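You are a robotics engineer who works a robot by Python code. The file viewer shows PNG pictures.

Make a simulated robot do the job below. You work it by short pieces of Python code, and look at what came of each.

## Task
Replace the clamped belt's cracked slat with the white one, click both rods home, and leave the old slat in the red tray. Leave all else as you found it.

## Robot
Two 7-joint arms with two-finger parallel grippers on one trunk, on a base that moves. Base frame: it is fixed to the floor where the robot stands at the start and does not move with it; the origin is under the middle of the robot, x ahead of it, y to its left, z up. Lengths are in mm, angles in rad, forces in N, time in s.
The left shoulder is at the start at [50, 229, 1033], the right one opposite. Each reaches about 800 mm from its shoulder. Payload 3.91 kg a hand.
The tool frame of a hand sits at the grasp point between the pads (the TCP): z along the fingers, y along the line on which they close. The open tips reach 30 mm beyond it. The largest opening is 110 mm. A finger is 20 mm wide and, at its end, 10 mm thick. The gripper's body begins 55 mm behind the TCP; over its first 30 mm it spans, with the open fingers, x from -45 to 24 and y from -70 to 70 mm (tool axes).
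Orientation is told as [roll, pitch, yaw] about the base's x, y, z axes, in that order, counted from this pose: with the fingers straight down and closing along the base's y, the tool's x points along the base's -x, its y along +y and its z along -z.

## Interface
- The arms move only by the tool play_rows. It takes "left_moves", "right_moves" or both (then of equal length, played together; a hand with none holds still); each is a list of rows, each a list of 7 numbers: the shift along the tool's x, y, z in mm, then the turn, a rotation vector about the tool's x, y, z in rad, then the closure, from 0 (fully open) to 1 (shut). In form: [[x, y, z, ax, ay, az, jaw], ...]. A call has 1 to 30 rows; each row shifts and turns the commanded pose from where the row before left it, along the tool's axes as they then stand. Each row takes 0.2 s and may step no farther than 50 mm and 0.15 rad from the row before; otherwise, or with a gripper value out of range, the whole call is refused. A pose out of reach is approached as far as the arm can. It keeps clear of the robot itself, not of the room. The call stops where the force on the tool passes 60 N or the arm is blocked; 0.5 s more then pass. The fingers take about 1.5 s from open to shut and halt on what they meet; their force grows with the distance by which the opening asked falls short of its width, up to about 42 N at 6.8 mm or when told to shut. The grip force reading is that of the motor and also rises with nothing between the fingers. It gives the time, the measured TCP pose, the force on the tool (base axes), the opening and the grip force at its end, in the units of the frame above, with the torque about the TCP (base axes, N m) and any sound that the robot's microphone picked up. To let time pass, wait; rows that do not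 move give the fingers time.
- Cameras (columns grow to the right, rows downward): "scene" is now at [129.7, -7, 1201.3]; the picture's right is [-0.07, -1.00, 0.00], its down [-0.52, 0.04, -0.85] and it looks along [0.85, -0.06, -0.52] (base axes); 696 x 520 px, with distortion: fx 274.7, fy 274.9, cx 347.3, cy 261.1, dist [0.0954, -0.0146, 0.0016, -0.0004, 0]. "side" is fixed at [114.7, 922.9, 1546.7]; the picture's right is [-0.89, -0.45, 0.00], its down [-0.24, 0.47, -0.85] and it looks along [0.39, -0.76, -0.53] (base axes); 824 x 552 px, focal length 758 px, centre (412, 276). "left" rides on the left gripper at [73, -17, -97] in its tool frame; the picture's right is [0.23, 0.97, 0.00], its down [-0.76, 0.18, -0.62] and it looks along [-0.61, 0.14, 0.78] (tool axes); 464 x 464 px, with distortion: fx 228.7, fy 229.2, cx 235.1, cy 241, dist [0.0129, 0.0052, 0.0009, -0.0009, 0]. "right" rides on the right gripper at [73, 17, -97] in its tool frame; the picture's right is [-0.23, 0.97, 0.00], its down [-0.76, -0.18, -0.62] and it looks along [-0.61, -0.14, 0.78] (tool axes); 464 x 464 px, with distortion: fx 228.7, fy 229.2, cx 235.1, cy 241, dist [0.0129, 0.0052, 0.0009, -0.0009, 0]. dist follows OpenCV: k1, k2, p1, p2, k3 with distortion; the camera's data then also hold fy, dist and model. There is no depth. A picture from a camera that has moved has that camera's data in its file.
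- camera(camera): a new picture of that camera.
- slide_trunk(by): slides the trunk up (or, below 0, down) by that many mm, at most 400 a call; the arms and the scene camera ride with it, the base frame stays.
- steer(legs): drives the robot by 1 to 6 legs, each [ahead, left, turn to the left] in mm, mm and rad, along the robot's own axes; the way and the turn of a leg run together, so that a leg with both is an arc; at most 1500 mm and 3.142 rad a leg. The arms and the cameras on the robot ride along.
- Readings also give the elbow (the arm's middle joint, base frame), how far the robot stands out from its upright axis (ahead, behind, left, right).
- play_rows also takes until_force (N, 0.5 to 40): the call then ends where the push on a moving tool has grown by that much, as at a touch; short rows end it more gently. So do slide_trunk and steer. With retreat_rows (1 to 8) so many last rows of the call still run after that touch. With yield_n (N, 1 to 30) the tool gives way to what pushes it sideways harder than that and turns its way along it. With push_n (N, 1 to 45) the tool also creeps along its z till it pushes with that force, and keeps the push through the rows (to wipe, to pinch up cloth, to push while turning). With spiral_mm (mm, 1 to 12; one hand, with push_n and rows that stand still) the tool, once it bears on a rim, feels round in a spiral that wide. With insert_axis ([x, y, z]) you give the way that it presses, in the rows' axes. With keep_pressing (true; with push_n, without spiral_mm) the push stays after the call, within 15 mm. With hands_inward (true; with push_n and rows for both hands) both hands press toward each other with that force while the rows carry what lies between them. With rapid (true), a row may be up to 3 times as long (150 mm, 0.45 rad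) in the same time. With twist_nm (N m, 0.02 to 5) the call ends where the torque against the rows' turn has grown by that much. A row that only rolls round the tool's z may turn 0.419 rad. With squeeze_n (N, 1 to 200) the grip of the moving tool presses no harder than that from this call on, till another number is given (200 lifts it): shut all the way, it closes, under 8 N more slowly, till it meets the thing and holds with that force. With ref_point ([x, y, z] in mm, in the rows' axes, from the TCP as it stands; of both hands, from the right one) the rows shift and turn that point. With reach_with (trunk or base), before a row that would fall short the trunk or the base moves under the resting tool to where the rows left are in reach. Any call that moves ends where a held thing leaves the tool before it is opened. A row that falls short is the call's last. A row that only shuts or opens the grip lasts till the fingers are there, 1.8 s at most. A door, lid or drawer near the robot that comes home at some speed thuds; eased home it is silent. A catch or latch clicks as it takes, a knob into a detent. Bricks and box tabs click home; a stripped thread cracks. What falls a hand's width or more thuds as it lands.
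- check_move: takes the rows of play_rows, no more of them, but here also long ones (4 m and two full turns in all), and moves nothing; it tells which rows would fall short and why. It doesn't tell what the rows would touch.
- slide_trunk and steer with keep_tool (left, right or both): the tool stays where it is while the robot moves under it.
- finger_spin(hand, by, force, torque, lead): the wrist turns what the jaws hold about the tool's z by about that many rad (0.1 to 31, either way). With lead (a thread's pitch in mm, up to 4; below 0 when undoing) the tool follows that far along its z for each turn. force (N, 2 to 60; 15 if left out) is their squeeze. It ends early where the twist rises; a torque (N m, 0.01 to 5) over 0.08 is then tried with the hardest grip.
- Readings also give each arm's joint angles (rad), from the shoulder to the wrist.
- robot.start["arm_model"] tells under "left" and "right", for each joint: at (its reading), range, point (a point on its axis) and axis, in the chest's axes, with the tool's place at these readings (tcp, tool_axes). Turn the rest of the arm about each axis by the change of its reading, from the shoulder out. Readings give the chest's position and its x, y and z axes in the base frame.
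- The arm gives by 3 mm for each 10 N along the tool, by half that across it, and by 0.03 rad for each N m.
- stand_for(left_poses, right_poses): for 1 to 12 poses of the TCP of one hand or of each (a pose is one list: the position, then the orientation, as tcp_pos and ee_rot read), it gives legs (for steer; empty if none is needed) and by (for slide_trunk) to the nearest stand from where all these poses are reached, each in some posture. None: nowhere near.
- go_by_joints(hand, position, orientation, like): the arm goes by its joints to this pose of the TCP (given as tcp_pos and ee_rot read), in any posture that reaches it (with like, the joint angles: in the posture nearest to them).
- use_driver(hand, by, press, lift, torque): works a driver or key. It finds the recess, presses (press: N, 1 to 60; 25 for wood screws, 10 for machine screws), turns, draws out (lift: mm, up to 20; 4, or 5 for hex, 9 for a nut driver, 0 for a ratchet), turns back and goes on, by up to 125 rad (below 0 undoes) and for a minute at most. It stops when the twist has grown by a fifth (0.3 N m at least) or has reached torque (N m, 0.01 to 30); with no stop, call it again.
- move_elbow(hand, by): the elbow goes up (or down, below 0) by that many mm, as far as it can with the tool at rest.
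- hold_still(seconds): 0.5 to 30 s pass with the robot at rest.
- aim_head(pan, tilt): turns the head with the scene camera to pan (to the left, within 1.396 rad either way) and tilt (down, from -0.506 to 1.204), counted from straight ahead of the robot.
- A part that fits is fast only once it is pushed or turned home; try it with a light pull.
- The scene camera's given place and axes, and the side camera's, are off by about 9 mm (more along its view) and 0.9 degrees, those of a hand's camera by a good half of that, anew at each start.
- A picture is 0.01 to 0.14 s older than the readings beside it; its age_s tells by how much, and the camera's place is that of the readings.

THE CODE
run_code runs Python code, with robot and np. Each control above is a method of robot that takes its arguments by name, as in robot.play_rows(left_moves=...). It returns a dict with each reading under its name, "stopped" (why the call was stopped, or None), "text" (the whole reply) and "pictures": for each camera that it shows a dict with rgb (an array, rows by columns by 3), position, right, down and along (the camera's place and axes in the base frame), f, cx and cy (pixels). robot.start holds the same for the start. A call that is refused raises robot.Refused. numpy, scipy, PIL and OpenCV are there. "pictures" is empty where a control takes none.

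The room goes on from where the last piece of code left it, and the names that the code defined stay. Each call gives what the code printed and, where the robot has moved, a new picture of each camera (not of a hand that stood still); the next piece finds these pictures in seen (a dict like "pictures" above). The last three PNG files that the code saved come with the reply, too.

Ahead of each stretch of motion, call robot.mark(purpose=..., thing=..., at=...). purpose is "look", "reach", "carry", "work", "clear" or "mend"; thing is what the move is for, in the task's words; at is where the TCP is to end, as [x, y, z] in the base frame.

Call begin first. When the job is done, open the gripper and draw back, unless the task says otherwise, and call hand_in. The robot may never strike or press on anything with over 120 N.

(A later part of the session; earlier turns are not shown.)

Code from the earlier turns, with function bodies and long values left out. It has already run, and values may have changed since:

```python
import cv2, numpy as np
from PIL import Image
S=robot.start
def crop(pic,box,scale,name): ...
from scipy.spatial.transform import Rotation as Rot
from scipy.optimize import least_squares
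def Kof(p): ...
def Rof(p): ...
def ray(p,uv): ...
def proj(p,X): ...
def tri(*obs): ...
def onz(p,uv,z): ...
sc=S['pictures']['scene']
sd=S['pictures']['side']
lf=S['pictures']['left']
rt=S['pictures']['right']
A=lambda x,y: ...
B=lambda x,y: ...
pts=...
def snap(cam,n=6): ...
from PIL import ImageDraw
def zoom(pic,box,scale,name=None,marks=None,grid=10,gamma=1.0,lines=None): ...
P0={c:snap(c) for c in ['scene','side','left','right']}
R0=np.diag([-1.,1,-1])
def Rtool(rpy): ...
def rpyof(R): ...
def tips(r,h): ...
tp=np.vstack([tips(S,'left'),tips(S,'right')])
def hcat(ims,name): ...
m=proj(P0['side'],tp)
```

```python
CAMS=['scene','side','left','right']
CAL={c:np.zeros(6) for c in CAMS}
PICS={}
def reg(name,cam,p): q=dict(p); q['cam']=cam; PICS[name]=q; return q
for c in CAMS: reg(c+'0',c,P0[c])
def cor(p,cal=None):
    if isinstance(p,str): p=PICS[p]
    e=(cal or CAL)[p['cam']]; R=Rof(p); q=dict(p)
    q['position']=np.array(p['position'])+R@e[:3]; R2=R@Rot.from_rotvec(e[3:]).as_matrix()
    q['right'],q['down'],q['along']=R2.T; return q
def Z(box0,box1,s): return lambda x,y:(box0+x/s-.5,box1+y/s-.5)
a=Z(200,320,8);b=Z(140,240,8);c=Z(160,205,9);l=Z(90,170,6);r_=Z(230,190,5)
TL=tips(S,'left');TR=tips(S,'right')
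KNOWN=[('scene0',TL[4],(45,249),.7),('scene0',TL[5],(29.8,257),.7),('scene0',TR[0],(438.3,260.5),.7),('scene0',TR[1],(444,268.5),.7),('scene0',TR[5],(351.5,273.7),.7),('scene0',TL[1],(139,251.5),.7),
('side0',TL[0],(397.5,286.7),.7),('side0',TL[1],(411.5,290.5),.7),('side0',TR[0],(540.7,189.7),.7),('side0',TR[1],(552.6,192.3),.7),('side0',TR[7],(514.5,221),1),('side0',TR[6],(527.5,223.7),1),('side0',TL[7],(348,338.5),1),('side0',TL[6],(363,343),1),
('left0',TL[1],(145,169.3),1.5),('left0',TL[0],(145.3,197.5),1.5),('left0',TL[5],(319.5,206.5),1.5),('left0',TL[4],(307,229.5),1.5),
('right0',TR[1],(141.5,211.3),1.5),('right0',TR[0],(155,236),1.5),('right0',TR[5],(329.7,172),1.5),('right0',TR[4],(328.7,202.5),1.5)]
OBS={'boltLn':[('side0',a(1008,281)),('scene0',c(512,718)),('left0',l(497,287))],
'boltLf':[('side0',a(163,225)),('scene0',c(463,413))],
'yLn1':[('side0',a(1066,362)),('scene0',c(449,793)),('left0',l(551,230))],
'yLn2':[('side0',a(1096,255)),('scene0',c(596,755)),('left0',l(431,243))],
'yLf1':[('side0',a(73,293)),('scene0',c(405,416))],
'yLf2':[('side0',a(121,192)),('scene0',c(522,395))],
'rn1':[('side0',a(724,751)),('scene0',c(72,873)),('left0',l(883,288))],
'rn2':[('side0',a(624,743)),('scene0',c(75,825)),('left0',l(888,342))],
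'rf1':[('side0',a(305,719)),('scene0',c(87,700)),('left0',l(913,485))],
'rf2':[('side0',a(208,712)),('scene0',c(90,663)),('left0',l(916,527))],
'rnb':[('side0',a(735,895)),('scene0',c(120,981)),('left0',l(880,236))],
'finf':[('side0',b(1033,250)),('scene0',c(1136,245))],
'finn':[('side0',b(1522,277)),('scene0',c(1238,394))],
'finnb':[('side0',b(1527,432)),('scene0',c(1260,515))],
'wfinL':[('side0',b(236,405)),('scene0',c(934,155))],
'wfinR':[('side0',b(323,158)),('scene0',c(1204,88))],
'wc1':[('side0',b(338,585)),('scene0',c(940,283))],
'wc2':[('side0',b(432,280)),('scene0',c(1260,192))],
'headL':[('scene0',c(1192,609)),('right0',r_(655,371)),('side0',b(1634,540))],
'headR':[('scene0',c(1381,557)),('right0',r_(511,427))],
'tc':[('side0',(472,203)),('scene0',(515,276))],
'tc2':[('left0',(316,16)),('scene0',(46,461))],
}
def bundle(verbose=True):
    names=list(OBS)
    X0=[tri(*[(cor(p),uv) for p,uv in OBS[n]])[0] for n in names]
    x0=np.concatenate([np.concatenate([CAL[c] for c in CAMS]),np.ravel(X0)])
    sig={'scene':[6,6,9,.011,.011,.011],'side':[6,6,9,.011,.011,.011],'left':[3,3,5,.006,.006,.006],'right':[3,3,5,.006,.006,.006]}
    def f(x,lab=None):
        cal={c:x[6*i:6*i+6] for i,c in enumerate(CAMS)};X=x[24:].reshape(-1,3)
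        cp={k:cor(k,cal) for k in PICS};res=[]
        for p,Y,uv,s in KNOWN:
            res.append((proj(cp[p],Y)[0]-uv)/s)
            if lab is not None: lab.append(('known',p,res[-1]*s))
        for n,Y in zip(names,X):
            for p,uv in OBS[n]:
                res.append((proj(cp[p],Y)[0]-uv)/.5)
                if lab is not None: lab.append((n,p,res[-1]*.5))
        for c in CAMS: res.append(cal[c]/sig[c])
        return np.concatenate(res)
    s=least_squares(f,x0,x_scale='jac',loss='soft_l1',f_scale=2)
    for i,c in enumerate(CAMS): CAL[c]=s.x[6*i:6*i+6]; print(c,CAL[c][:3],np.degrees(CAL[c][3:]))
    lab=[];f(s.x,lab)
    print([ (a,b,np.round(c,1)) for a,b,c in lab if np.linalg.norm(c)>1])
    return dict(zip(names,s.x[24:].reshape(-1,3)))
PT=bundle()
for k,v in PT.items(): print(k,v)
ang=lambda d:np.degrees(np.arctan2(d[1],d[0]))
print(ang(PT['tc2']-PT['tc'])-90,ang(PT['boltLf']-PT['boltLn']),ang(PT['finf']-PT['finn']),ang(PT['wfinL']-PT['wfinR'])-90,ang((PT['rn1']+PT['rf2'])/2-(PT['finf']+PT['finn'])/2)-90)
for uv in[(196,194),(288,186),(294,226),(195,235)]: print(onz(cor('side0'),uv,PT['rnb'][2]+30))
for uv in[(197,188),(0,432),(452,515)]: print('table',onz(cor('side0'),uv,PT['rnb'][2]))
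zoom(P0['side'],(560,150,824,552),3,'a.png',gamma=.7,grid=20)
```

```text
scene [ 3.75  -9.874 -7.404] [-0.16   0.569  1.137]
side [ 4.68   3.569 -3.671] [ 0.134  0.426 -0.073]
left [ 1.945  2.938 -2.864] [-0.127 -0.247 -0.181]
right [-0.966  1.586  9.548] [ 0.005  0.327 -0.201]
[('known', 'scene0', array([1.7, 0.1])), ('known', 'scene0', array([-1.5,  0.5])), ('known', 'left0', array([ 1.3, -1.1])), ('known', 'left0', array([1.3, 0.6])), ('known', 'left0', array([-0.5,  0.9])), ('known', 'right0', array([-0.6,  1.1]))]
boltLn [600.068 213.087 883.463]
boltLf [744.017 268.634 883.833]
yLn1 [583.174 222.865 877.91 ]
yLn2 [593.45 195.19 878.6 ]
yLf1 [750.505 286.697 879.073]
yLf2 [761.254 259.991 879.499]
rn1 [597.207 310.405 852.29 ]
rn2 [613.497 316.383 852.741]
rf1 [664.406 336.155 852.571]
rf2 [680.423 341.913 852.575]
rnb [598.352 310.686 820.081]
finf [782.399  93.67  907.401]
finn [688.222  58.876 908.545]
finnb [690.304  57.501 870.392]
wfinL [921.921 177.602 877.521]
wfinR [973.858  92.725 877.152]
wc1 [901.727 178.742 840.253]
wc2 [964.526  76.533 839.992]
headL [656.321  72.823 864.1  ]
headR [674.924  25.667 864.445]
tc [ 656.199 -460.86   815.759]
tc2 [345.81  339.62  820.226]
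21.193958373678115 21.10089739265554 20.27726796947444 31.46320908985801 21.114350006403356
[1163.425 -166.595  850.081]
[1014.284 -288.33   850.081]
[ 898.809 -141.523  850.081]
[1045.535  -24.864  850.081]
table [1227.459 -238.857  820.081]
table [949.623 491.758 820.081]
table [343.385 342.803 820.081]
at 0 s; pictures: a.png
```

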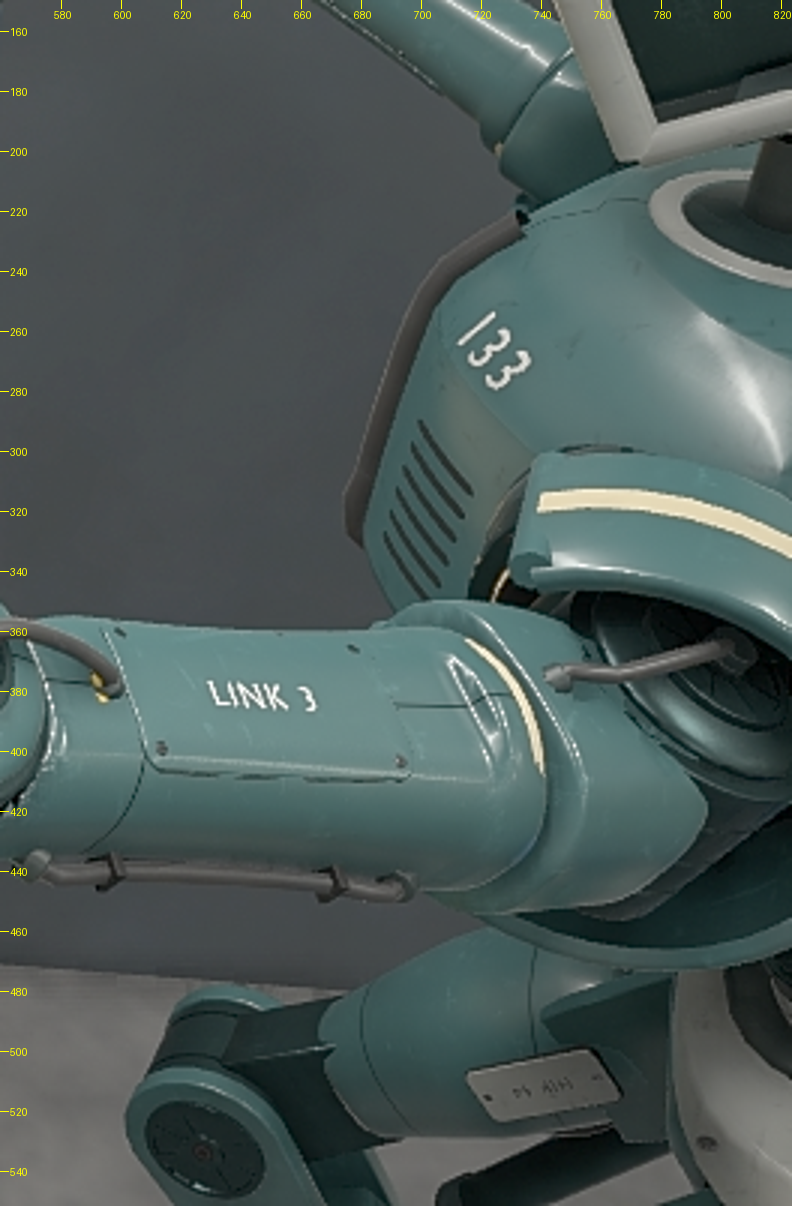

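```python
YAW=np.radians(21.1)
def Rz(a): return Rot.from_euler('z',a).as_matrix()
toT=lambda X:np.array(X,float)@Rz(YAW)
toB=lambda U:np.array(U,float)@Rz(YAW).T
for k,v in PT.items(): print(k,toT(v))
for uv in[(381,341),(450,432),(512,517)]: print('wall floor',toT(onz(cor('scene0'),uv,0)))
for uv in[(35,0),(212,210)]: print('wall floor r',toT(onz(cor('right0'),uv,0)))
def ony(p,uv,y):
    o,v=ray(p,uv); return o+v*(y-o[1])/v[1]
for uv in[(674,320),(700,238),(601,520),(627,534),(635,478),(666,495),(720,460),(790,472)]: print(uv,ony(cor('side0'),uv,0),ony(cor('side0'),uv,50))
for uv in[(196,194),(288,186),(294,226),(195,235)]: print('red',toT(onz(cor('side0'),uv,848)))
for uv in[(331,212),(405,212),(395,208),(374,224)]: print('red sc',toT(onz(cor('scene0'),uv,848)))
for uv in[(143,262),(228,259),(213,319),(120,321)]: print('blue',toT(onz(cor('side0'),uv,848)))
zoom(P0['scene'],(0,200,696,520),2,'a.png',gamma=.5,grid=50)
hcat([zoom(P0['left'],(0,0,464,300),2,gamma=.5,grid=50),zoom(P0['right'],(0,0,464,300),2,gamma=.5,grid=50)],'b.png')
def pose(U,yaw=0,tilt=0):
    R=Rz(YAW+np.radians(yaw))@Rot.from_euler('y',-np.radians(tilt)).as_matrix()@R0
    return toB(U),R
def p6(P): return [float(x) for x in list(P[0])+list(rpyof(P[1]))]
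Lp=[pose([635,-168,878],0,30),pose([500,-168,878],0,30),pose([635,-219,878],0,30),pose([520,-219,878],0,30)]
Rp=[pose([713,-193,910]),pose([713,-193,960]),pose([890,-500,880],-20),pose([933,-215,880],-80),pose([933,-215,950],-80)]
print(robot.stand_for(left_poses=[p6(p) for p in Lp],right_poses=[p6(p) for p in Rp])['text'])
```

```text
boltLn [636.546 -17.223 883.463]
boltLf [790.841 -17.22  883.833]
yLn1 [624.305  -2.018 877.91 ]
yLn2 [623.929 -31.537 878.6  ]
yLf1 [803.397  -2.705 879.073]
yLf2 [803.81  -31.489 879.499]
rn1 [668.911  74.601 852.29 ]
rn2 [686.261  74.313 852.741]
rf1 [740.874  74.433 852.571]
rf2 [757.891  74.039 852.575]
rnb [670.081  74.451 820.081]
finf [ 763.663 -194.271  907.401]
finn [ 663.274 -192.829  908.545]
finnb [ 664.722 -194.861  870.392]
wfinL [ 924.045 -166.194  877.521]
wfinR [ 941.945 -264.077  877.152]
wc1 [ 905.616 -157.861  840.253]
wc2 [ 927.409 -275.825  839.992]
headL [ 638.533 -168.333  864.1  ]
headR [ 638.913 -219.024  864.445]
tc [ 446.295 -666.191  815.759]
tc2 [444.887 192.359 820.226]
wall floor [1024.365 -698.774    0.   ]
wall floor [ 502.555 -697.506    0.   ]
wall floor [ 233.47  -690.794    0.   ]
wall floor r [-203.129 -682.108    0.   ]
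wall floor r [ 786.211 -684.083    0.   ]
(674, 320) [168.107   0.    948.77 ] [164.873  50.    981.023]
(700, 238) [ 159.472    0.    1079.279] [ 156.704   50.    1104.48 ]
(601, 520) [210.885  -0.    523.153] [205.339  50.    578.407]
(627, 534) [165.444   0.    512.951] [162.354  50.    568.756]
(635, 478) [172.537   0.    641.435] [169.063  50.    690.298]
(666, 495) [121.949   0.    628.147] [121.209  50.    677.727]
(720, 460) [ 62.521   0.    731.566] [ 64.993  50.    775.557]
(790, 472) [-28.032   0.    749.774] [-20.667  50.    792.782]
red [1027.217 -578.439  848.   ]
red [ 843.704 -638.502  848.   ]
red [ 788.657 -459.432  848.   ]
red [ 968.078 -403.249  848.   ]
red sc [ 971.851 -406.898  848.   ]
red sc [ 849.171 -636.29   848.   ]
red sc [ 897.731 -627.796  848.   ]
red sc [ 812.518 -488.865  848.   ]
blue [1026.417 -295.3    848.   ]
blue [ 878.125 -321.862  848.   ]
blue [ 844.637 -135.122  848.   ]
blue [ 989.662 -114.233  848.   ]
legs: [[300.0, -150.0, 0.0], [0.0, 0.0, 1.047]]
by: 100.0
at 0 s; pictures: scene, side, a.png, b.png
```

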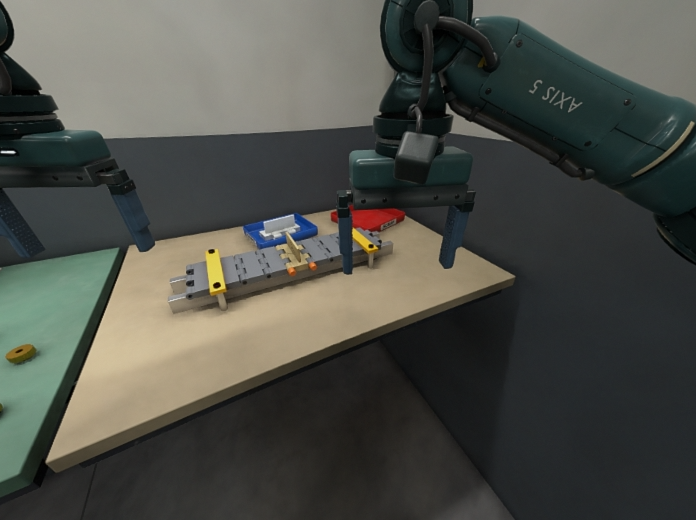

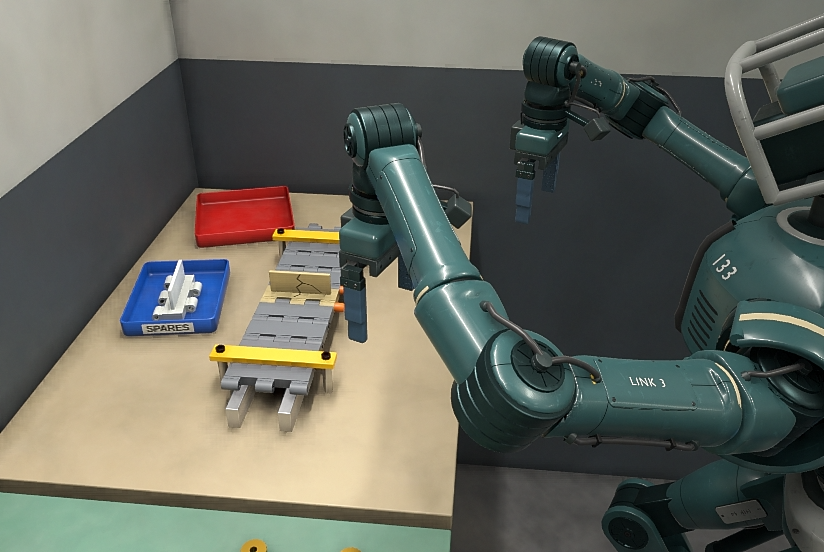

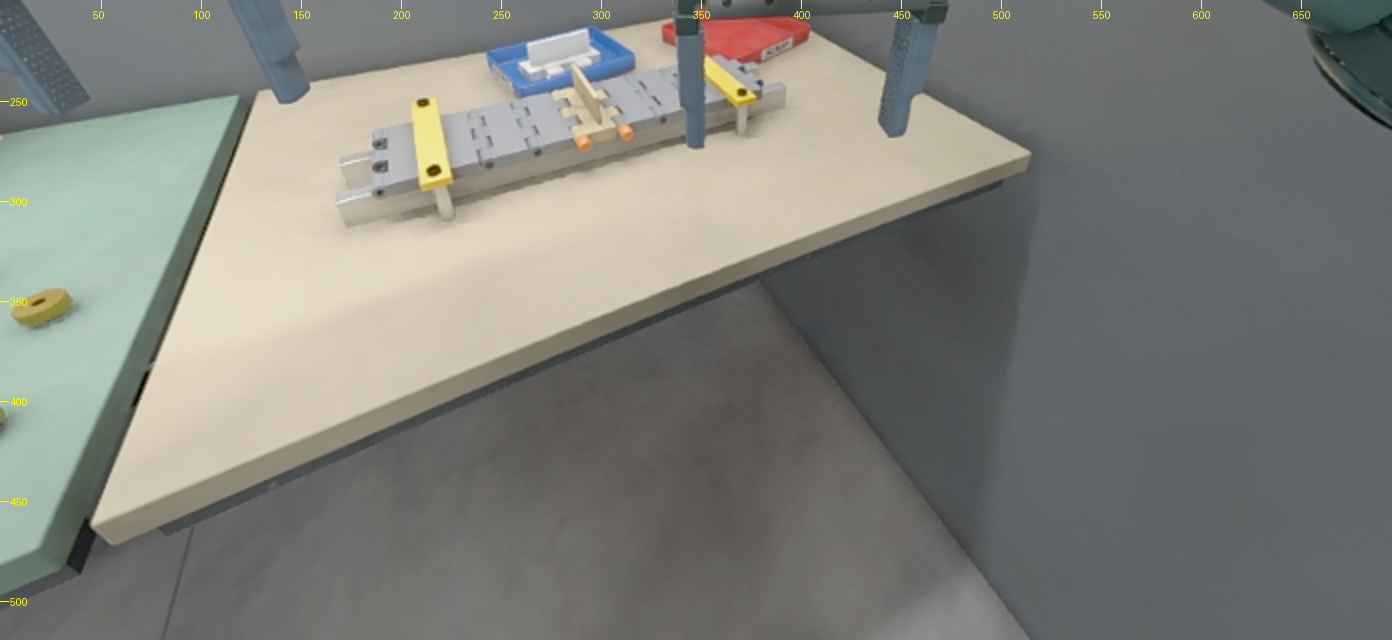

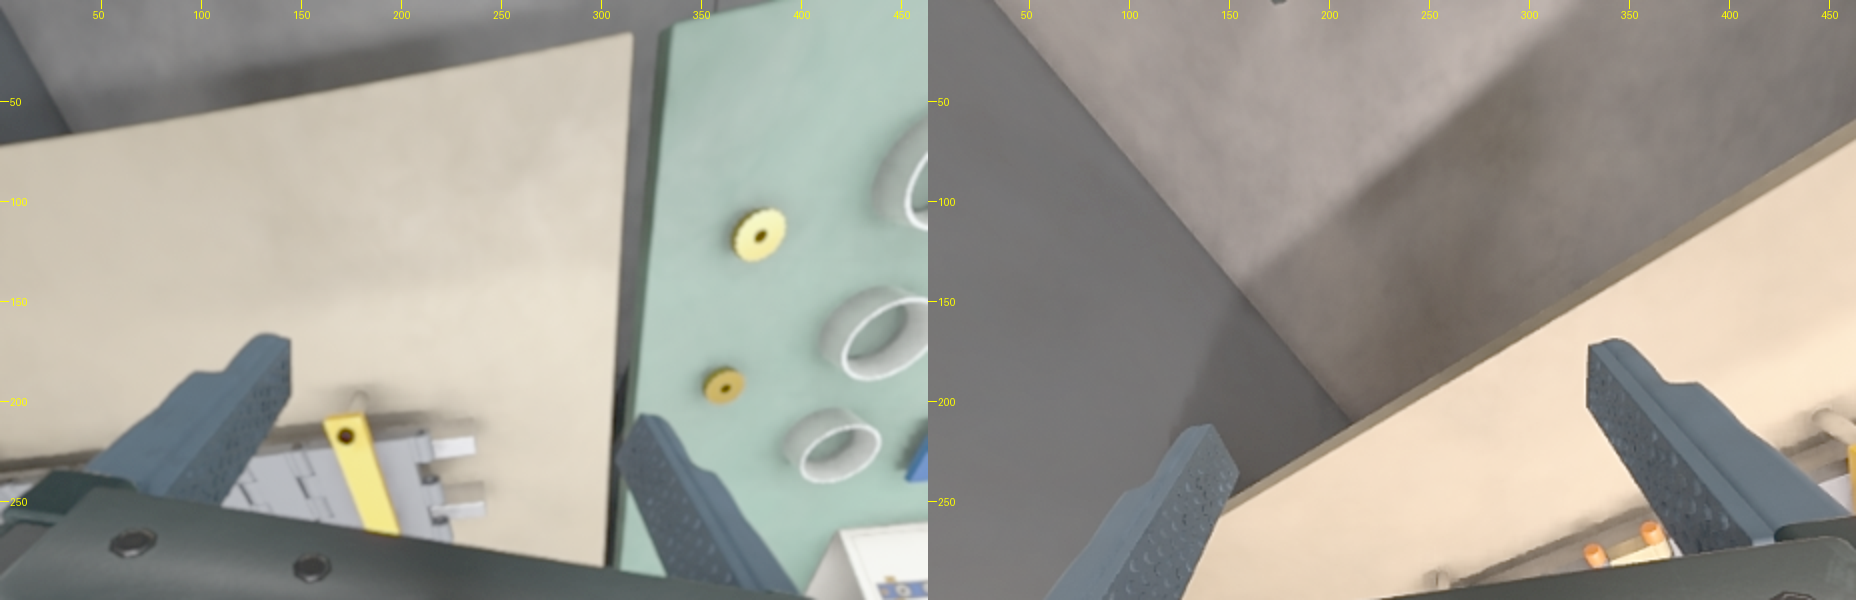

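```python
AM=S['arm_model']
def fk(h,q):
    m=AM[h];R=np.eye(3);t=np.zeros(3);pts=[];axs=[]
    for i in range(7):
        p=np.array(m['point'][i]);a=np.array(m['axis'][i]);a=a/np.linalg.norm(a)
        pts.append(R@p+t);axs.append(R@a)
        Ri=cv2.Rodrigues(a*(q[i]-m['at'][i]))[0]
        t=t+R@(p-Ri@p);R=R@Ri
    return R@np.array(m['tcp'])+t,R@np.array(m['tool_axes']).T,np.array(pts),np.array(axs)
def ik(h,p,R,q0,it=60):
    q=np.array(q0,float);rg=np.array(AM[h]['range'])
    for k in range(it):
        t,Rc,pts,axs=fk(h,q)
        e=np.concatenate([(p-t)/300,cv2.Rodrigues(R@Rc.T)[0].ravel()])
        if np.linalg.norm(e)<5e-4: break
        J=np.vstack([np.cross(axs,t-pts).T/300,axs.T])
        dq=J.T@np.linalg.solve(J@J.T+1e-4*np.eye(6),e)
        lim=((q<=rg[:,0])&(dq<0))|((q>=rg[:,1])&(dq>0))
        if lim.any(): J[:,lim]=0; dq=J.T@np.linalg.solve(J@J.T+1e-4*np.eye(6),e)
        q=np.clip(q+dq*min(1,.3/np.abs(dq).max()),rg[:,0],rg[:,1])
    return q,np.linalg.norm(e)
def sim(h,poses,stand,q0=None,show=True):
    u,v,th,z=stand;Rb=Rz(YAW+np.radians(th));c=toB([u,v,z])
    q=np.array(q0 if q0 is not None else AM[h]['at']);out=[]
    for P in poses:
        p=Rb.T@(P[0]-c);R=Rb.T@P[1];t0,Ra,_,_=fk(h,q);rv=Rot.from_matrix(R@Ra.T).as_rotvec()
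        for s in np.linspace(0,1,12)[1:]: q,e=ik(h,t0+(p-t0)*s,Rot.from_rotvec(rv*s).as_matrix()@Ra,q)
        t,Rc,pts,_=fk(h,q);cam=t+Rc@np.array([73,0,-97])
        if show: print(h,toT(P[0]).round(),'e%.3f'%e,q.round(2),'elbT',toT(Rb@pts[3]+c).round(),'wrist_rob',pts[5].round(),'cam_rob',cam.round(),'reach',round(np.linalg.norm(pts[5]-pts[1])))
        out.append(q)
    return out
def rodpose(u,v,z=860,tilt=20,d=15,yaw=0):
    p,R=pose([u,v,z],yaw,tilt); return p-R[:,2]*d,R
for st,tl in[((195,-215,35,1130),20),((205,-200,32,1130),15),((215,-180,28,1110),10)]:
    print(st,tl)
    Lp=[rodpose(642,-219,tilt=tl),rodpose(542,-219,tilt=tl),rodpose(642,-168,tilt=tl),rodpose(512,-168,tilt=tl)]
    Rp=[pose([713,-193,910]),pose([713,-193,960]),pose([895,-510,880],-20),pose([933,-215,880],-80),pose([933,-215,950],-80)]
    sim('left',Lp,st);sim('right',Rp,st)
print([np.linalg.norm(fk('right',[1.8,.4,-1.2,e,-1.2,2,-1.8])[2][5]-[50,-229,0]) for e in(.035,.1,.2,.3,.5,.7)])
```

```text
(195, -215, 35, 1130) 20
left [ 637. -219.  874.] e0.136 [ 1.26 -0.4  -1.55  1.23 -2.19  1.45 -2.05] elbT [ 401.   39. 1047.] wrist_rob [ 319. -211.  -77.] cam_rob [ 287. -191. -189.] reach 521
left [ 537. -219.  874.] e0.000 [ 1.22 -0.29 -1.61  1.69 -2.24  1.59 -1.8 ] elbT [ 391.   70. 1030.] wrist_rob [ 225. -162.  -77.] cam_rob [ 194. -141. -190.] reach 435
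left [ 637. -168.  874.] e0.000 [ 1.27 -0.28 -1.54  1.34 -2.17  1.43 -2.12] elbT [ 394.   75. 1045.] wrist_rob [ 336. -178.  -77.] cam_rob [ 306. -157. -190.] reach 503
left [ 507. -168.  874.] e0.000 [ 1.23 -0.11 -1.61  1.91 -2.24  1.61 -1.77] elbT [ 371.  123. 1026.] wrist_rob [ 229. -103.  -77.] cam_rob [ 199.  -82. -190.] reach 385
right [ 713. -193.  910.] e0.000 [ 1.37  1.04 -1.42  1.88 -1.67  1.58 -1.7 ] elbT [ 655. -488. 1099.] wrist_rob [ 437. -279.  -30.] cam_rob [ 377. -237. -123.] reach 391
right [ 713. -193.  960.] e0.000 [ 1.46  1.04 -1.37  1.89 -1.59  1.69 -1.69] elbT [ 657. -486. 1115.] wrist_rob [ 437. -279.   20.] cam_rob [ 377. -237.  -73.] reach 391
right [ 895. -510.  880.] e0.000 [ 1.3   1.37 -1.43  1.05 -1.55  1.43 -2.51] elbT [ 604. -574. 1111.] wrist_rob [ 404. -643.  -60.] cam_rob [ 362. -583. -153.] reach 548
right [ 933. -215.  880.] e0.000 [ 1.42  0.65 -1.43  0.65 -1.68  1.5  -1.14] elbT [ 676. -369. 1093.] wrist_rob [ 605. -423.  -60.] cam_rob [ 635. -357. -153.] reach 591
right [ 933. -215.  950.] e0.000 [ 1.54  0.67 -1.43  0.69 -1.68  1.63 -1.12] elbT [ 678. -373. 1125.] wrist_rob [ 605. -423.   10.] cam_rob [ 635. -357.  -83.] reach 588
(205, -200, 32, 1130) 15
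left [ 638. -219.  874.] e0.130 [ 1.28 -0.4  -1.54  1.21 -2.1   1.5  -2.03] elbT [ 426.   43. 1052.] wrist_rob [ 328. -211.  -72.] cam_rob [ 287. -188. -180.] reach 525
left [ 538. -219.  874.] e0.000 [ 1.24 -0.3  -1.6   1.66 -2.14  1.62 -1.77] elbT [ 417.   72. 1035.] wrist_rob [ 231. -166.  -72.] cam_rob [ 191. -142. -181.] reach 441
left [ 638. -168.  874.] e0.000 [ 1.29 -0.28 -1.53  1.33 -2.09  1.48 -2.1 ] elbT [ 420.   81. 1050.] wrist_rob [ 343. -176.  -72.] cam_rob [ 303. -152. -181.] reach 505
left [ 508. -168.  874.] e0.000 [ 1.24 -0.12 -1.6   1.89 -2.14  1.65 -1.73] elbT [ 401.  126. 1030.] wrist_rob [ 232. -107.  -72.] cam_rob [ 193.  -83. -181.] reach 389
right [ 713. -193.  910.] e0.000 [ 1.37  1.01 -1.42  1.9  -1.68  1.59 -1.7 ] elbT [ 653. -488. 1097.] wrist_rob [ 435. -263.  -30.] cam_rob [ 373. -225. -123.] reach 387
right [ 713. -193.  960.] e0.000 [ 1.46  1.01 -1.37  1.9  -1.59  1.69 -1.7 ] elbT [ 656. -486. 1114.] wrist_rob [ 434. -263.   20.] cam_rob [ 373. -225.  -73.] reach 387
right [ 895. -510.  880.] e0.000 [ 1.3   1.33 -1.42  1.05 -1.57  1.44 -2.52] elbT [ 603. -571. 1108.] wrist_rob [ 421. -628.  -60.] cam_rob [ 376. -571. -153.] reach 548
right [ 933. -215.  880.] e0.000 [ 1.42  0.63 -1.43  0.69 -1.69  1.5  -1.13] elbT [ 677. -371. 1092.] wrist_rob [ 609. -398.  -60.] cam_rob [ 637. -331. -153.] reach 588
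right [ 933. -215.  950.] e0.000 [ 1.53  0.65 -1.42  0.72 -1.68  1.63 -1.12] elbT [ 679. -375. 1124.] wrist_rob [ 609. -398.   10.] cam_rob [ 637. -331.  -83.] reach 585
(215, -180, 28, 1110) 10
left [ 639. -219.  875.] e0.102 [ 1.34 -0.4  -1.5   1.19 -1.99  1.57 -2.  ] elbT [ 456.   49. 1047.] wrist_rob [ 338. -210.  -48.] cam_rob [ 288. -187. -152.] reach 528
left [ 539. -219.  875.] e0.000 [ 1.29 -0.31 -1.55  1.64 -2.    1.67 -1.71] elbT [ 450.   75. 1031.] wrist_rob [ 239. -171.  -48.] cam_rob [ 190. -145. -152.] reach 445
left [ 639. -168.  875.] e0.000 [ 1.34 -0.27 -1.5   1.33 -1.97  1.56 -2.05] elbT [ 452.   89. 1044.] wrist_rob [ 351. -173.  -48.] cam_rob [ 302. -147. -152.] reach 505
left [ 509. -168.  875.] e0.000 [ 1.28 -0.14 -1.55  1.88 -2.    1.7  -1.66] elbT [ 439.  128. 1024.] wrist_rob [ 236. -112.  -48.] cam_rob [ 187.  -86. -152.] reach 392
right [ 713. -193.  910.] e0.000 [ 1.41  0.97 -1.41  1.91 -1.64  1.63 -1.72] elbT [ 649. -486. 1083.] wrist_rob [ 434. -245.  -10.] cam_rob [ 369. -211. -103.] reach 384
right [ 713. -193.  960.] e0.000 [ 1.5   0.96 -1.35  1.91 -1.56  1.73 -1.71] elbT [ 651. -483. 1101.] wrist_rob [ 434. -245.   40.] cam_rob [ 369. -211.  -53.] reach 386
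right [ 895. -510.  880.] e0.000 [ 1.36  1.27 -1.4   1.03 -1.61  1.51 -2.55] elbT [ 600. -563. 1089.] wrist_rob [ 445. -611.  -40.] cam_rob [ 397. -556. -133.] reach 551
right [ 933. -215.  880.] e0.000 [ 1.44  0.59 -1.41  0.71 -1.71  1.55 -1.14] elbT [ 676. -370. 1079.] wrist_rob [ 618. -368.  -40.] cam_rob [ 640. -299. -133.] reach 586
right [ 933. -215.  950.] e0.000 [ 1.56  0.59 -1.4   0.72 -1.7   1.67 -1.13] elbT [ 677. -370. 1111.] wrist_rob [ 618. -368.   30.] cam_rob [ 640. -299.  -63.] reach 585
[np.float64(610.608079274003), np.float64(611.2387531984011), np.float64(610.9487649561004), np.float64(609.1321300642502), np.float64(600.9409051777674), np.float64(586.746991221299)]
at 0 s; pictures: none, as the robot has not moved
```

```python
def rows_between(P0_,P1_,jaw,n=1):
    p,R=P0_;p1,R1=P1_;rv=Rot.from_matrix(R.T@R1).as_rotvec()/n;d=(p1-p)/n;rows=[]
    for i in range(n):
        rows.append([float(x) for x in list(R.T@d)+list(rv)+[jaw]]);R=R@Rot.from_rotvec(rv).as_matrix()
    return rows
def cur(r,h): return np.array(r[h+'_tcp_pos'],float),Rtool(r[h+'_ee_rot'])
def equiv(P,st):
    u,v,th,z=st;Rb=Rz(YAW+np.radians(th));c=toB([u,v,z])
    return Rb.T@(P[0]-c)+[0,0,1033],Rb.T@P[1]
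for st in[(235,-195,25,1140),(245,-195,20,1140)]:
    print(st)
    Lp=[pose([641,-219,940]),pose([641,-219,872]),pose([541,-219,872]),pose([641,-168,872]),pose([508,-168,872])]
    Rp=[pose([713,-193,910]),pose([713,-193,960]),pose([898,-495,880],10),pose([933,-215,880],-80),pose([933,-215,950],-80)]
    sim('left',Lp,st);sim('right',Rp,st)
    aside=equiv(pose([750,-380,1000]),st)
    L=[cur(S,'left'),cur(S,'left')]+[equiv(p,st) for p in Lp]+[equiv(Lp[-1],st)]*5
    Rr=[cur(S,'right')]+[aside]*6+[equiv(p,st) for p in Rp]
    lr=sum([rows_between(a_,b_,.7) for a_,b_ in zip(L,L[1:])],[]);rr=sum([rows_between(a_,b_,.7) for a_,b_ in zip(Rr,Rr[1:])],[])
    print(robot.check_move(left_moves=lr,right_moves=rr)['text'])
```

```text
(235, -195, 25, 1140)
left [ 641. -219.  940.] e0.000 [ 1.62 -0.34 -1.66  1.22 -1.49  1.49 -2.02] elbT [ 494.   42. 1153.] wrist_rob [ 358. -193.  -10.] cam_rob [ 292. -162. -103.] reach 523
left [ 641. -219.  872.] e0.000 [ 1.5  -0.36 -1.77  1.19 -1.56  1.39 -2.03] elbT [ 493.   37. 1117.] wrist_rob [ 358. -193.  -78.] cam_rob [ 292. -162. -171.] reach 528
left [ 541. -219.  872.] e0.000 [ 1.54 -0.25 -1.79  1.64 -1.62  1.36 -1.67] elbT [ 492.   71. 1126.] wrist_rob [ 267. -151.  -78.] cam_rob [ 201. -120. -171.] reach 445
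left [ 641. -168.  872.] e0.000 [ 1.52 -0.21 -1.78  1.32 -1.57  1.37 -2.04] elbT [ 489.   85. 1122.] wrist_rob [ 379. -147.  -78.] cam_rob [ 313. -116. -171.] reach 506
left [ 508. -168.  872.] e0.000 [ 1.56 -0.08 -1.82  1.89 -1.66  1.34 -1.6 ] elbT [ 481.  123. 1132.] wrist_rob [259. -91. -78.] cam_rob [ 193.  -60. -171.] reach 390
right [ 713. -193.  910.] e0.000 [ 1.37  0.85 -1.45  1.9  -1.7   1.58 -1.66] elbT [ 665. -490. 1099.] wrist_rob [ 434. -200.  -40.] cam_rob [ 368. -169. -133.] reach 387
right [ 713. -193.  960.] e0.000 [ 1.46  0.85 -1.4   1.91 -1.61  1.68 -1.66] elbT [ 668. -489. 1119.] wrist_rob [ 434. -200.   10.] cam_rob [ 368. -169.  -83.] reach 385
right [ 898. -495.  880.] e0.000 [ 1.32  1.19 -1.43  1.12 -1.61  1.44 -2.95] elbT [ 613. -582. 1109.] wrist_rob [ 474. -552.  -70.] cam_rob [ 404. -533. -163.] reach 538
right [ 933. -215.  880.] e0.000 [ 1.4   0.5  -1.43  0.73 -1.71  1.5  -1.09] elbT [ 684. -382. 1095.] wrist_rob [ 624. -313.  -70.] cam_rob [ 643. -243. -163.] reach 585
right [ 933. -215.  950.] e0.000 [ 1.51  0.52 -1.42  0.77 -1.69  1.62 -1.07] elbT [ 687. -388. 1127.] wrist_rob [ 624. -313.   -0.] cam_rob [ 643. -243.  -93.] reach 580
every row is in reach
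(245, -195, 20, 1140)
left [ 641. -219.  940.] e0.000 [ 1.63 -0.22 -1.66  1.37 -1.5   1.48 -1.91] elbT [ 523.   57. 1154.] wrist_rob [ 364. -158.  -10.] cam_rob [ 295. -133. -103.] reach 498
left [ 641. -219.  872.] e0.000 [ 1.51 -0.24 -1.77  1.33 -1.58  1.38 -1.91] elbT [ 523.   52. 1119.] wrist_rob [ 364. -158.  -78.] cam_rob [ 295. -133. -171.] reach 504
left [ 541. -219.  872.] e0.000 [ 1.54 -0.17 -1.79  1.75 -1.64  1.36 -1.57] elbT [ 522.   75. 1125.] wrist_rob [ 270. -124.  -78.] cam_rob [ 201.  -99. -171.] reach 423
left [ 641. -168.  872.] e0.000 [ 1.53 -0.09 -1.78  1.46 -1.59  1.36 -1.94] elbT [ 518.   99. 1124.] wrist_rob [ 381. -110.  -78.] cam_rob [ 313.  -85. -171.] reach 480
left [ 508. -168.  872.] e0.000 [ 1.55 -0.   -1.82  1.98 -1.69  1.35 -1.49] elbT [ 511.  125. 1130.] wrist_rob [256. -65. -78.] cam_rob [ 188.  -40. -171.] reach 367
right [ 713. -193.  910.] e0.000 [ 1.39  0.72 -1.47  1.85 -1.71  1.59 -1.67] elbT [ 663. -489. 1097.] wrist_rob [ 440. -158.  -40.] cam_rob [ 372. -133. -133.] reach 399
right [ 713. -193.  960.] e0.000 [ 1.47  0.72 -1.42  1.86 -1.62  1.68 -1.66] elbT [ 665. -488. 1119.] wrist_rob [ 440. -158.   10.] cam_rob [ 372. -133.  -83.] reach 397
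right [ 898. -495.  880.] e0.000 [ 1.34  1.07 -1.44  1.09 -1.64  1.46 -2.95] elbT [ 613. -584. 1105.] wrist_rob [ 511. -505.  -70.] cam_rob [ 439. -493. -163.] reach 542
right [ 933. -215.  880.] e0.000 [ 1.41  0.34 -1.44  0.6  -1.72  1.49 -1.13] elbT [ 677. -370. 1096.] wrist_rob [ 640. -254.  -70.] cam_rob [ 652. -182. -163.] reach 594
right [ 933. -215.  950.] e0.000 [ 1.52  0.36 -1.42  0.66 -1.7   1.62 -1.11] elbT [ 680. -378. 1129.] wrist_rob [ 640. -254.   -0.] cam_rob [ 652. -182.  -93.] reach 590
every row is in reach
at 0 s; pictures: scene, side
```

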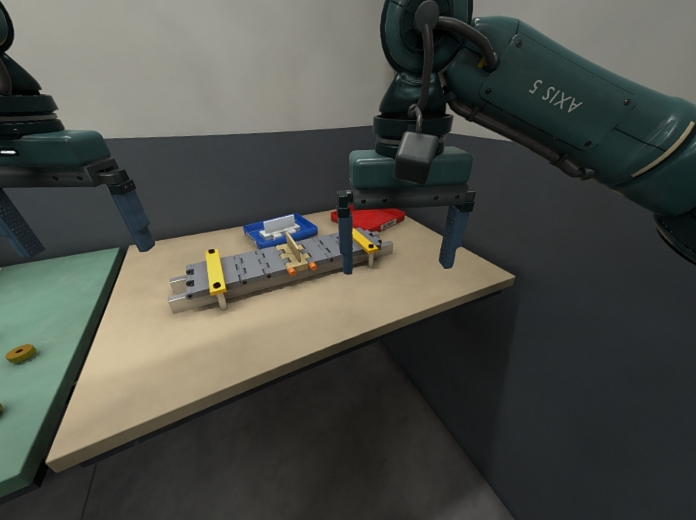

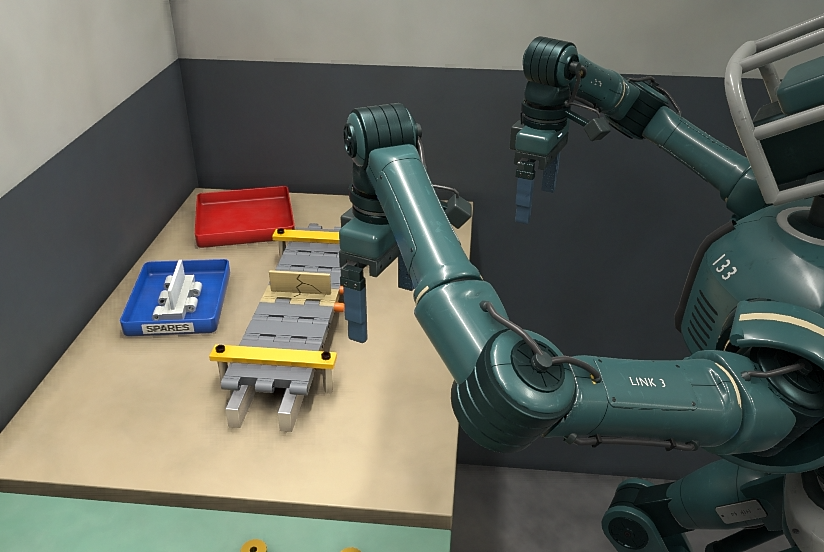

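```python
def mark(purpose,thing,U): robot.mark(purpose=purpose,thing=thing,at=[float(x) for x in toB(U)])
mark('reach','right rod of the cracked slat',[641,-219,872])
r=robot.slide_trunk(by=100);print(r['stopped'],r['chest position'])
th=YAW+np.radians(24);D=toB([238,-197,0])[:2]
V=np.array([[np.sin(th),-(1-np.cos(th))],[1-np.cos(th),np.sin(th)]])/th
al=np.linalg.solve(V,D);print(D,al,th)
r=robot.steer(legs=[[float(al[0]),float(al[1]),float(th)]]);print(r['text'])
print(toT(r['chest position']))
```

```text
None [0.5, 0.5, 1132.1]
[292.962 -98.113] [ 239.063 -208.295] 0.7871434926494427
clock: 4.4
left_tcp_pos: [431.1, 429.5, 1169.0]
left_ee_rot: [0.0, -0.001, 0.773]
left_ft_force: [0.4, 0.1, 0.7]
left_wrist_torque: [0.0, -0.01, 0.02]
left_grip_width: 110.0
left_grip_force: 0.1
left_joint angles: [1.993, 0.82, -1.459, 1.47, -1.306, 2.011, -2.416]
left_elbow: [162.7, 398.2, 1229.1]
right_tcp_pos: [644.9, 119.2, 1158.2]
right_ee_rot: [-0.001, -0.001, 0.772]
right_ft_force: [0.3, -0.4, -0.4]
right_wrist_torque: [0.0, -0.03, 0.0]
right_grip_width: 109.8
right_grip_force: 0.0
right_joint angles: [1.843, 0.463, -1.21, 1.676, -1.25, 2.011, -1.812]
right_elbow: [765.6, -121.7, 1214.0]
trunk travel left (down, up): [-352.0, 151.0]
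robot x, y, heading: [289.2, -97.7, 0.774]
stands out: [518.0, 295.0, 507.0, 418.0]
chest position: [287.8, -96.5, 1131.2]
chest axes: [[0.7163, 0.6978, -0.0003], [-0.6978, 0.7163, 0.0001], [0.0003, 0.0001, 1.0]]
head pan, tilt: [-0.068, 0.552]
[ 233.764 -193.637 1131.2  ]
at 4 s; pictures: scene, right, left, side
```

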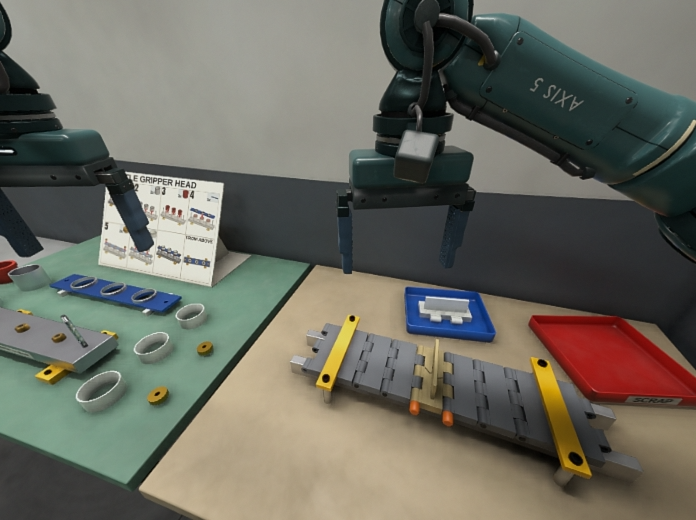

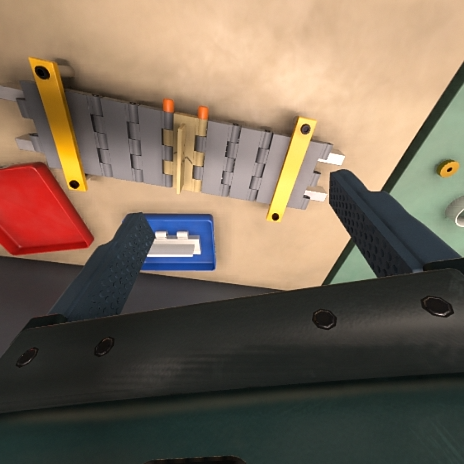

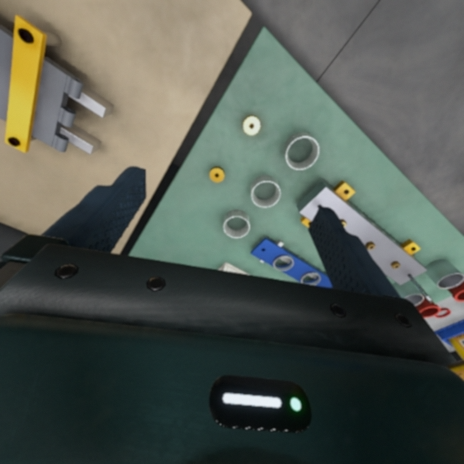

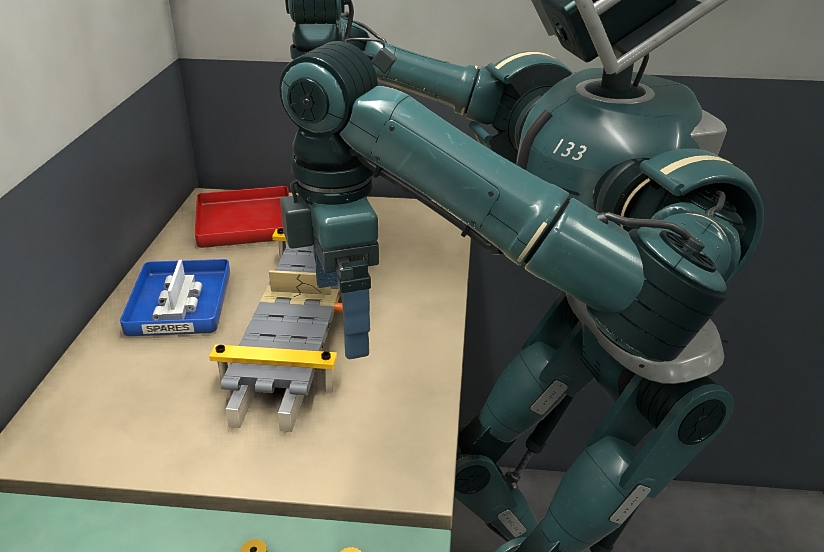

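```python
r1=r
for c_ in CAMS: reg(c_+'1',c_,snap(c_))
zoom(PICS['scene1'],(285,280,485,440),8,'a.png')
zoom(PICS['scene1'],(500,300,696,500),6,'b.png')
zoom(PICS['right1'],(20,50,350,280),5,'c.png')
```

```text
at 4 s; pictures: a.png, b.png, c.png
```

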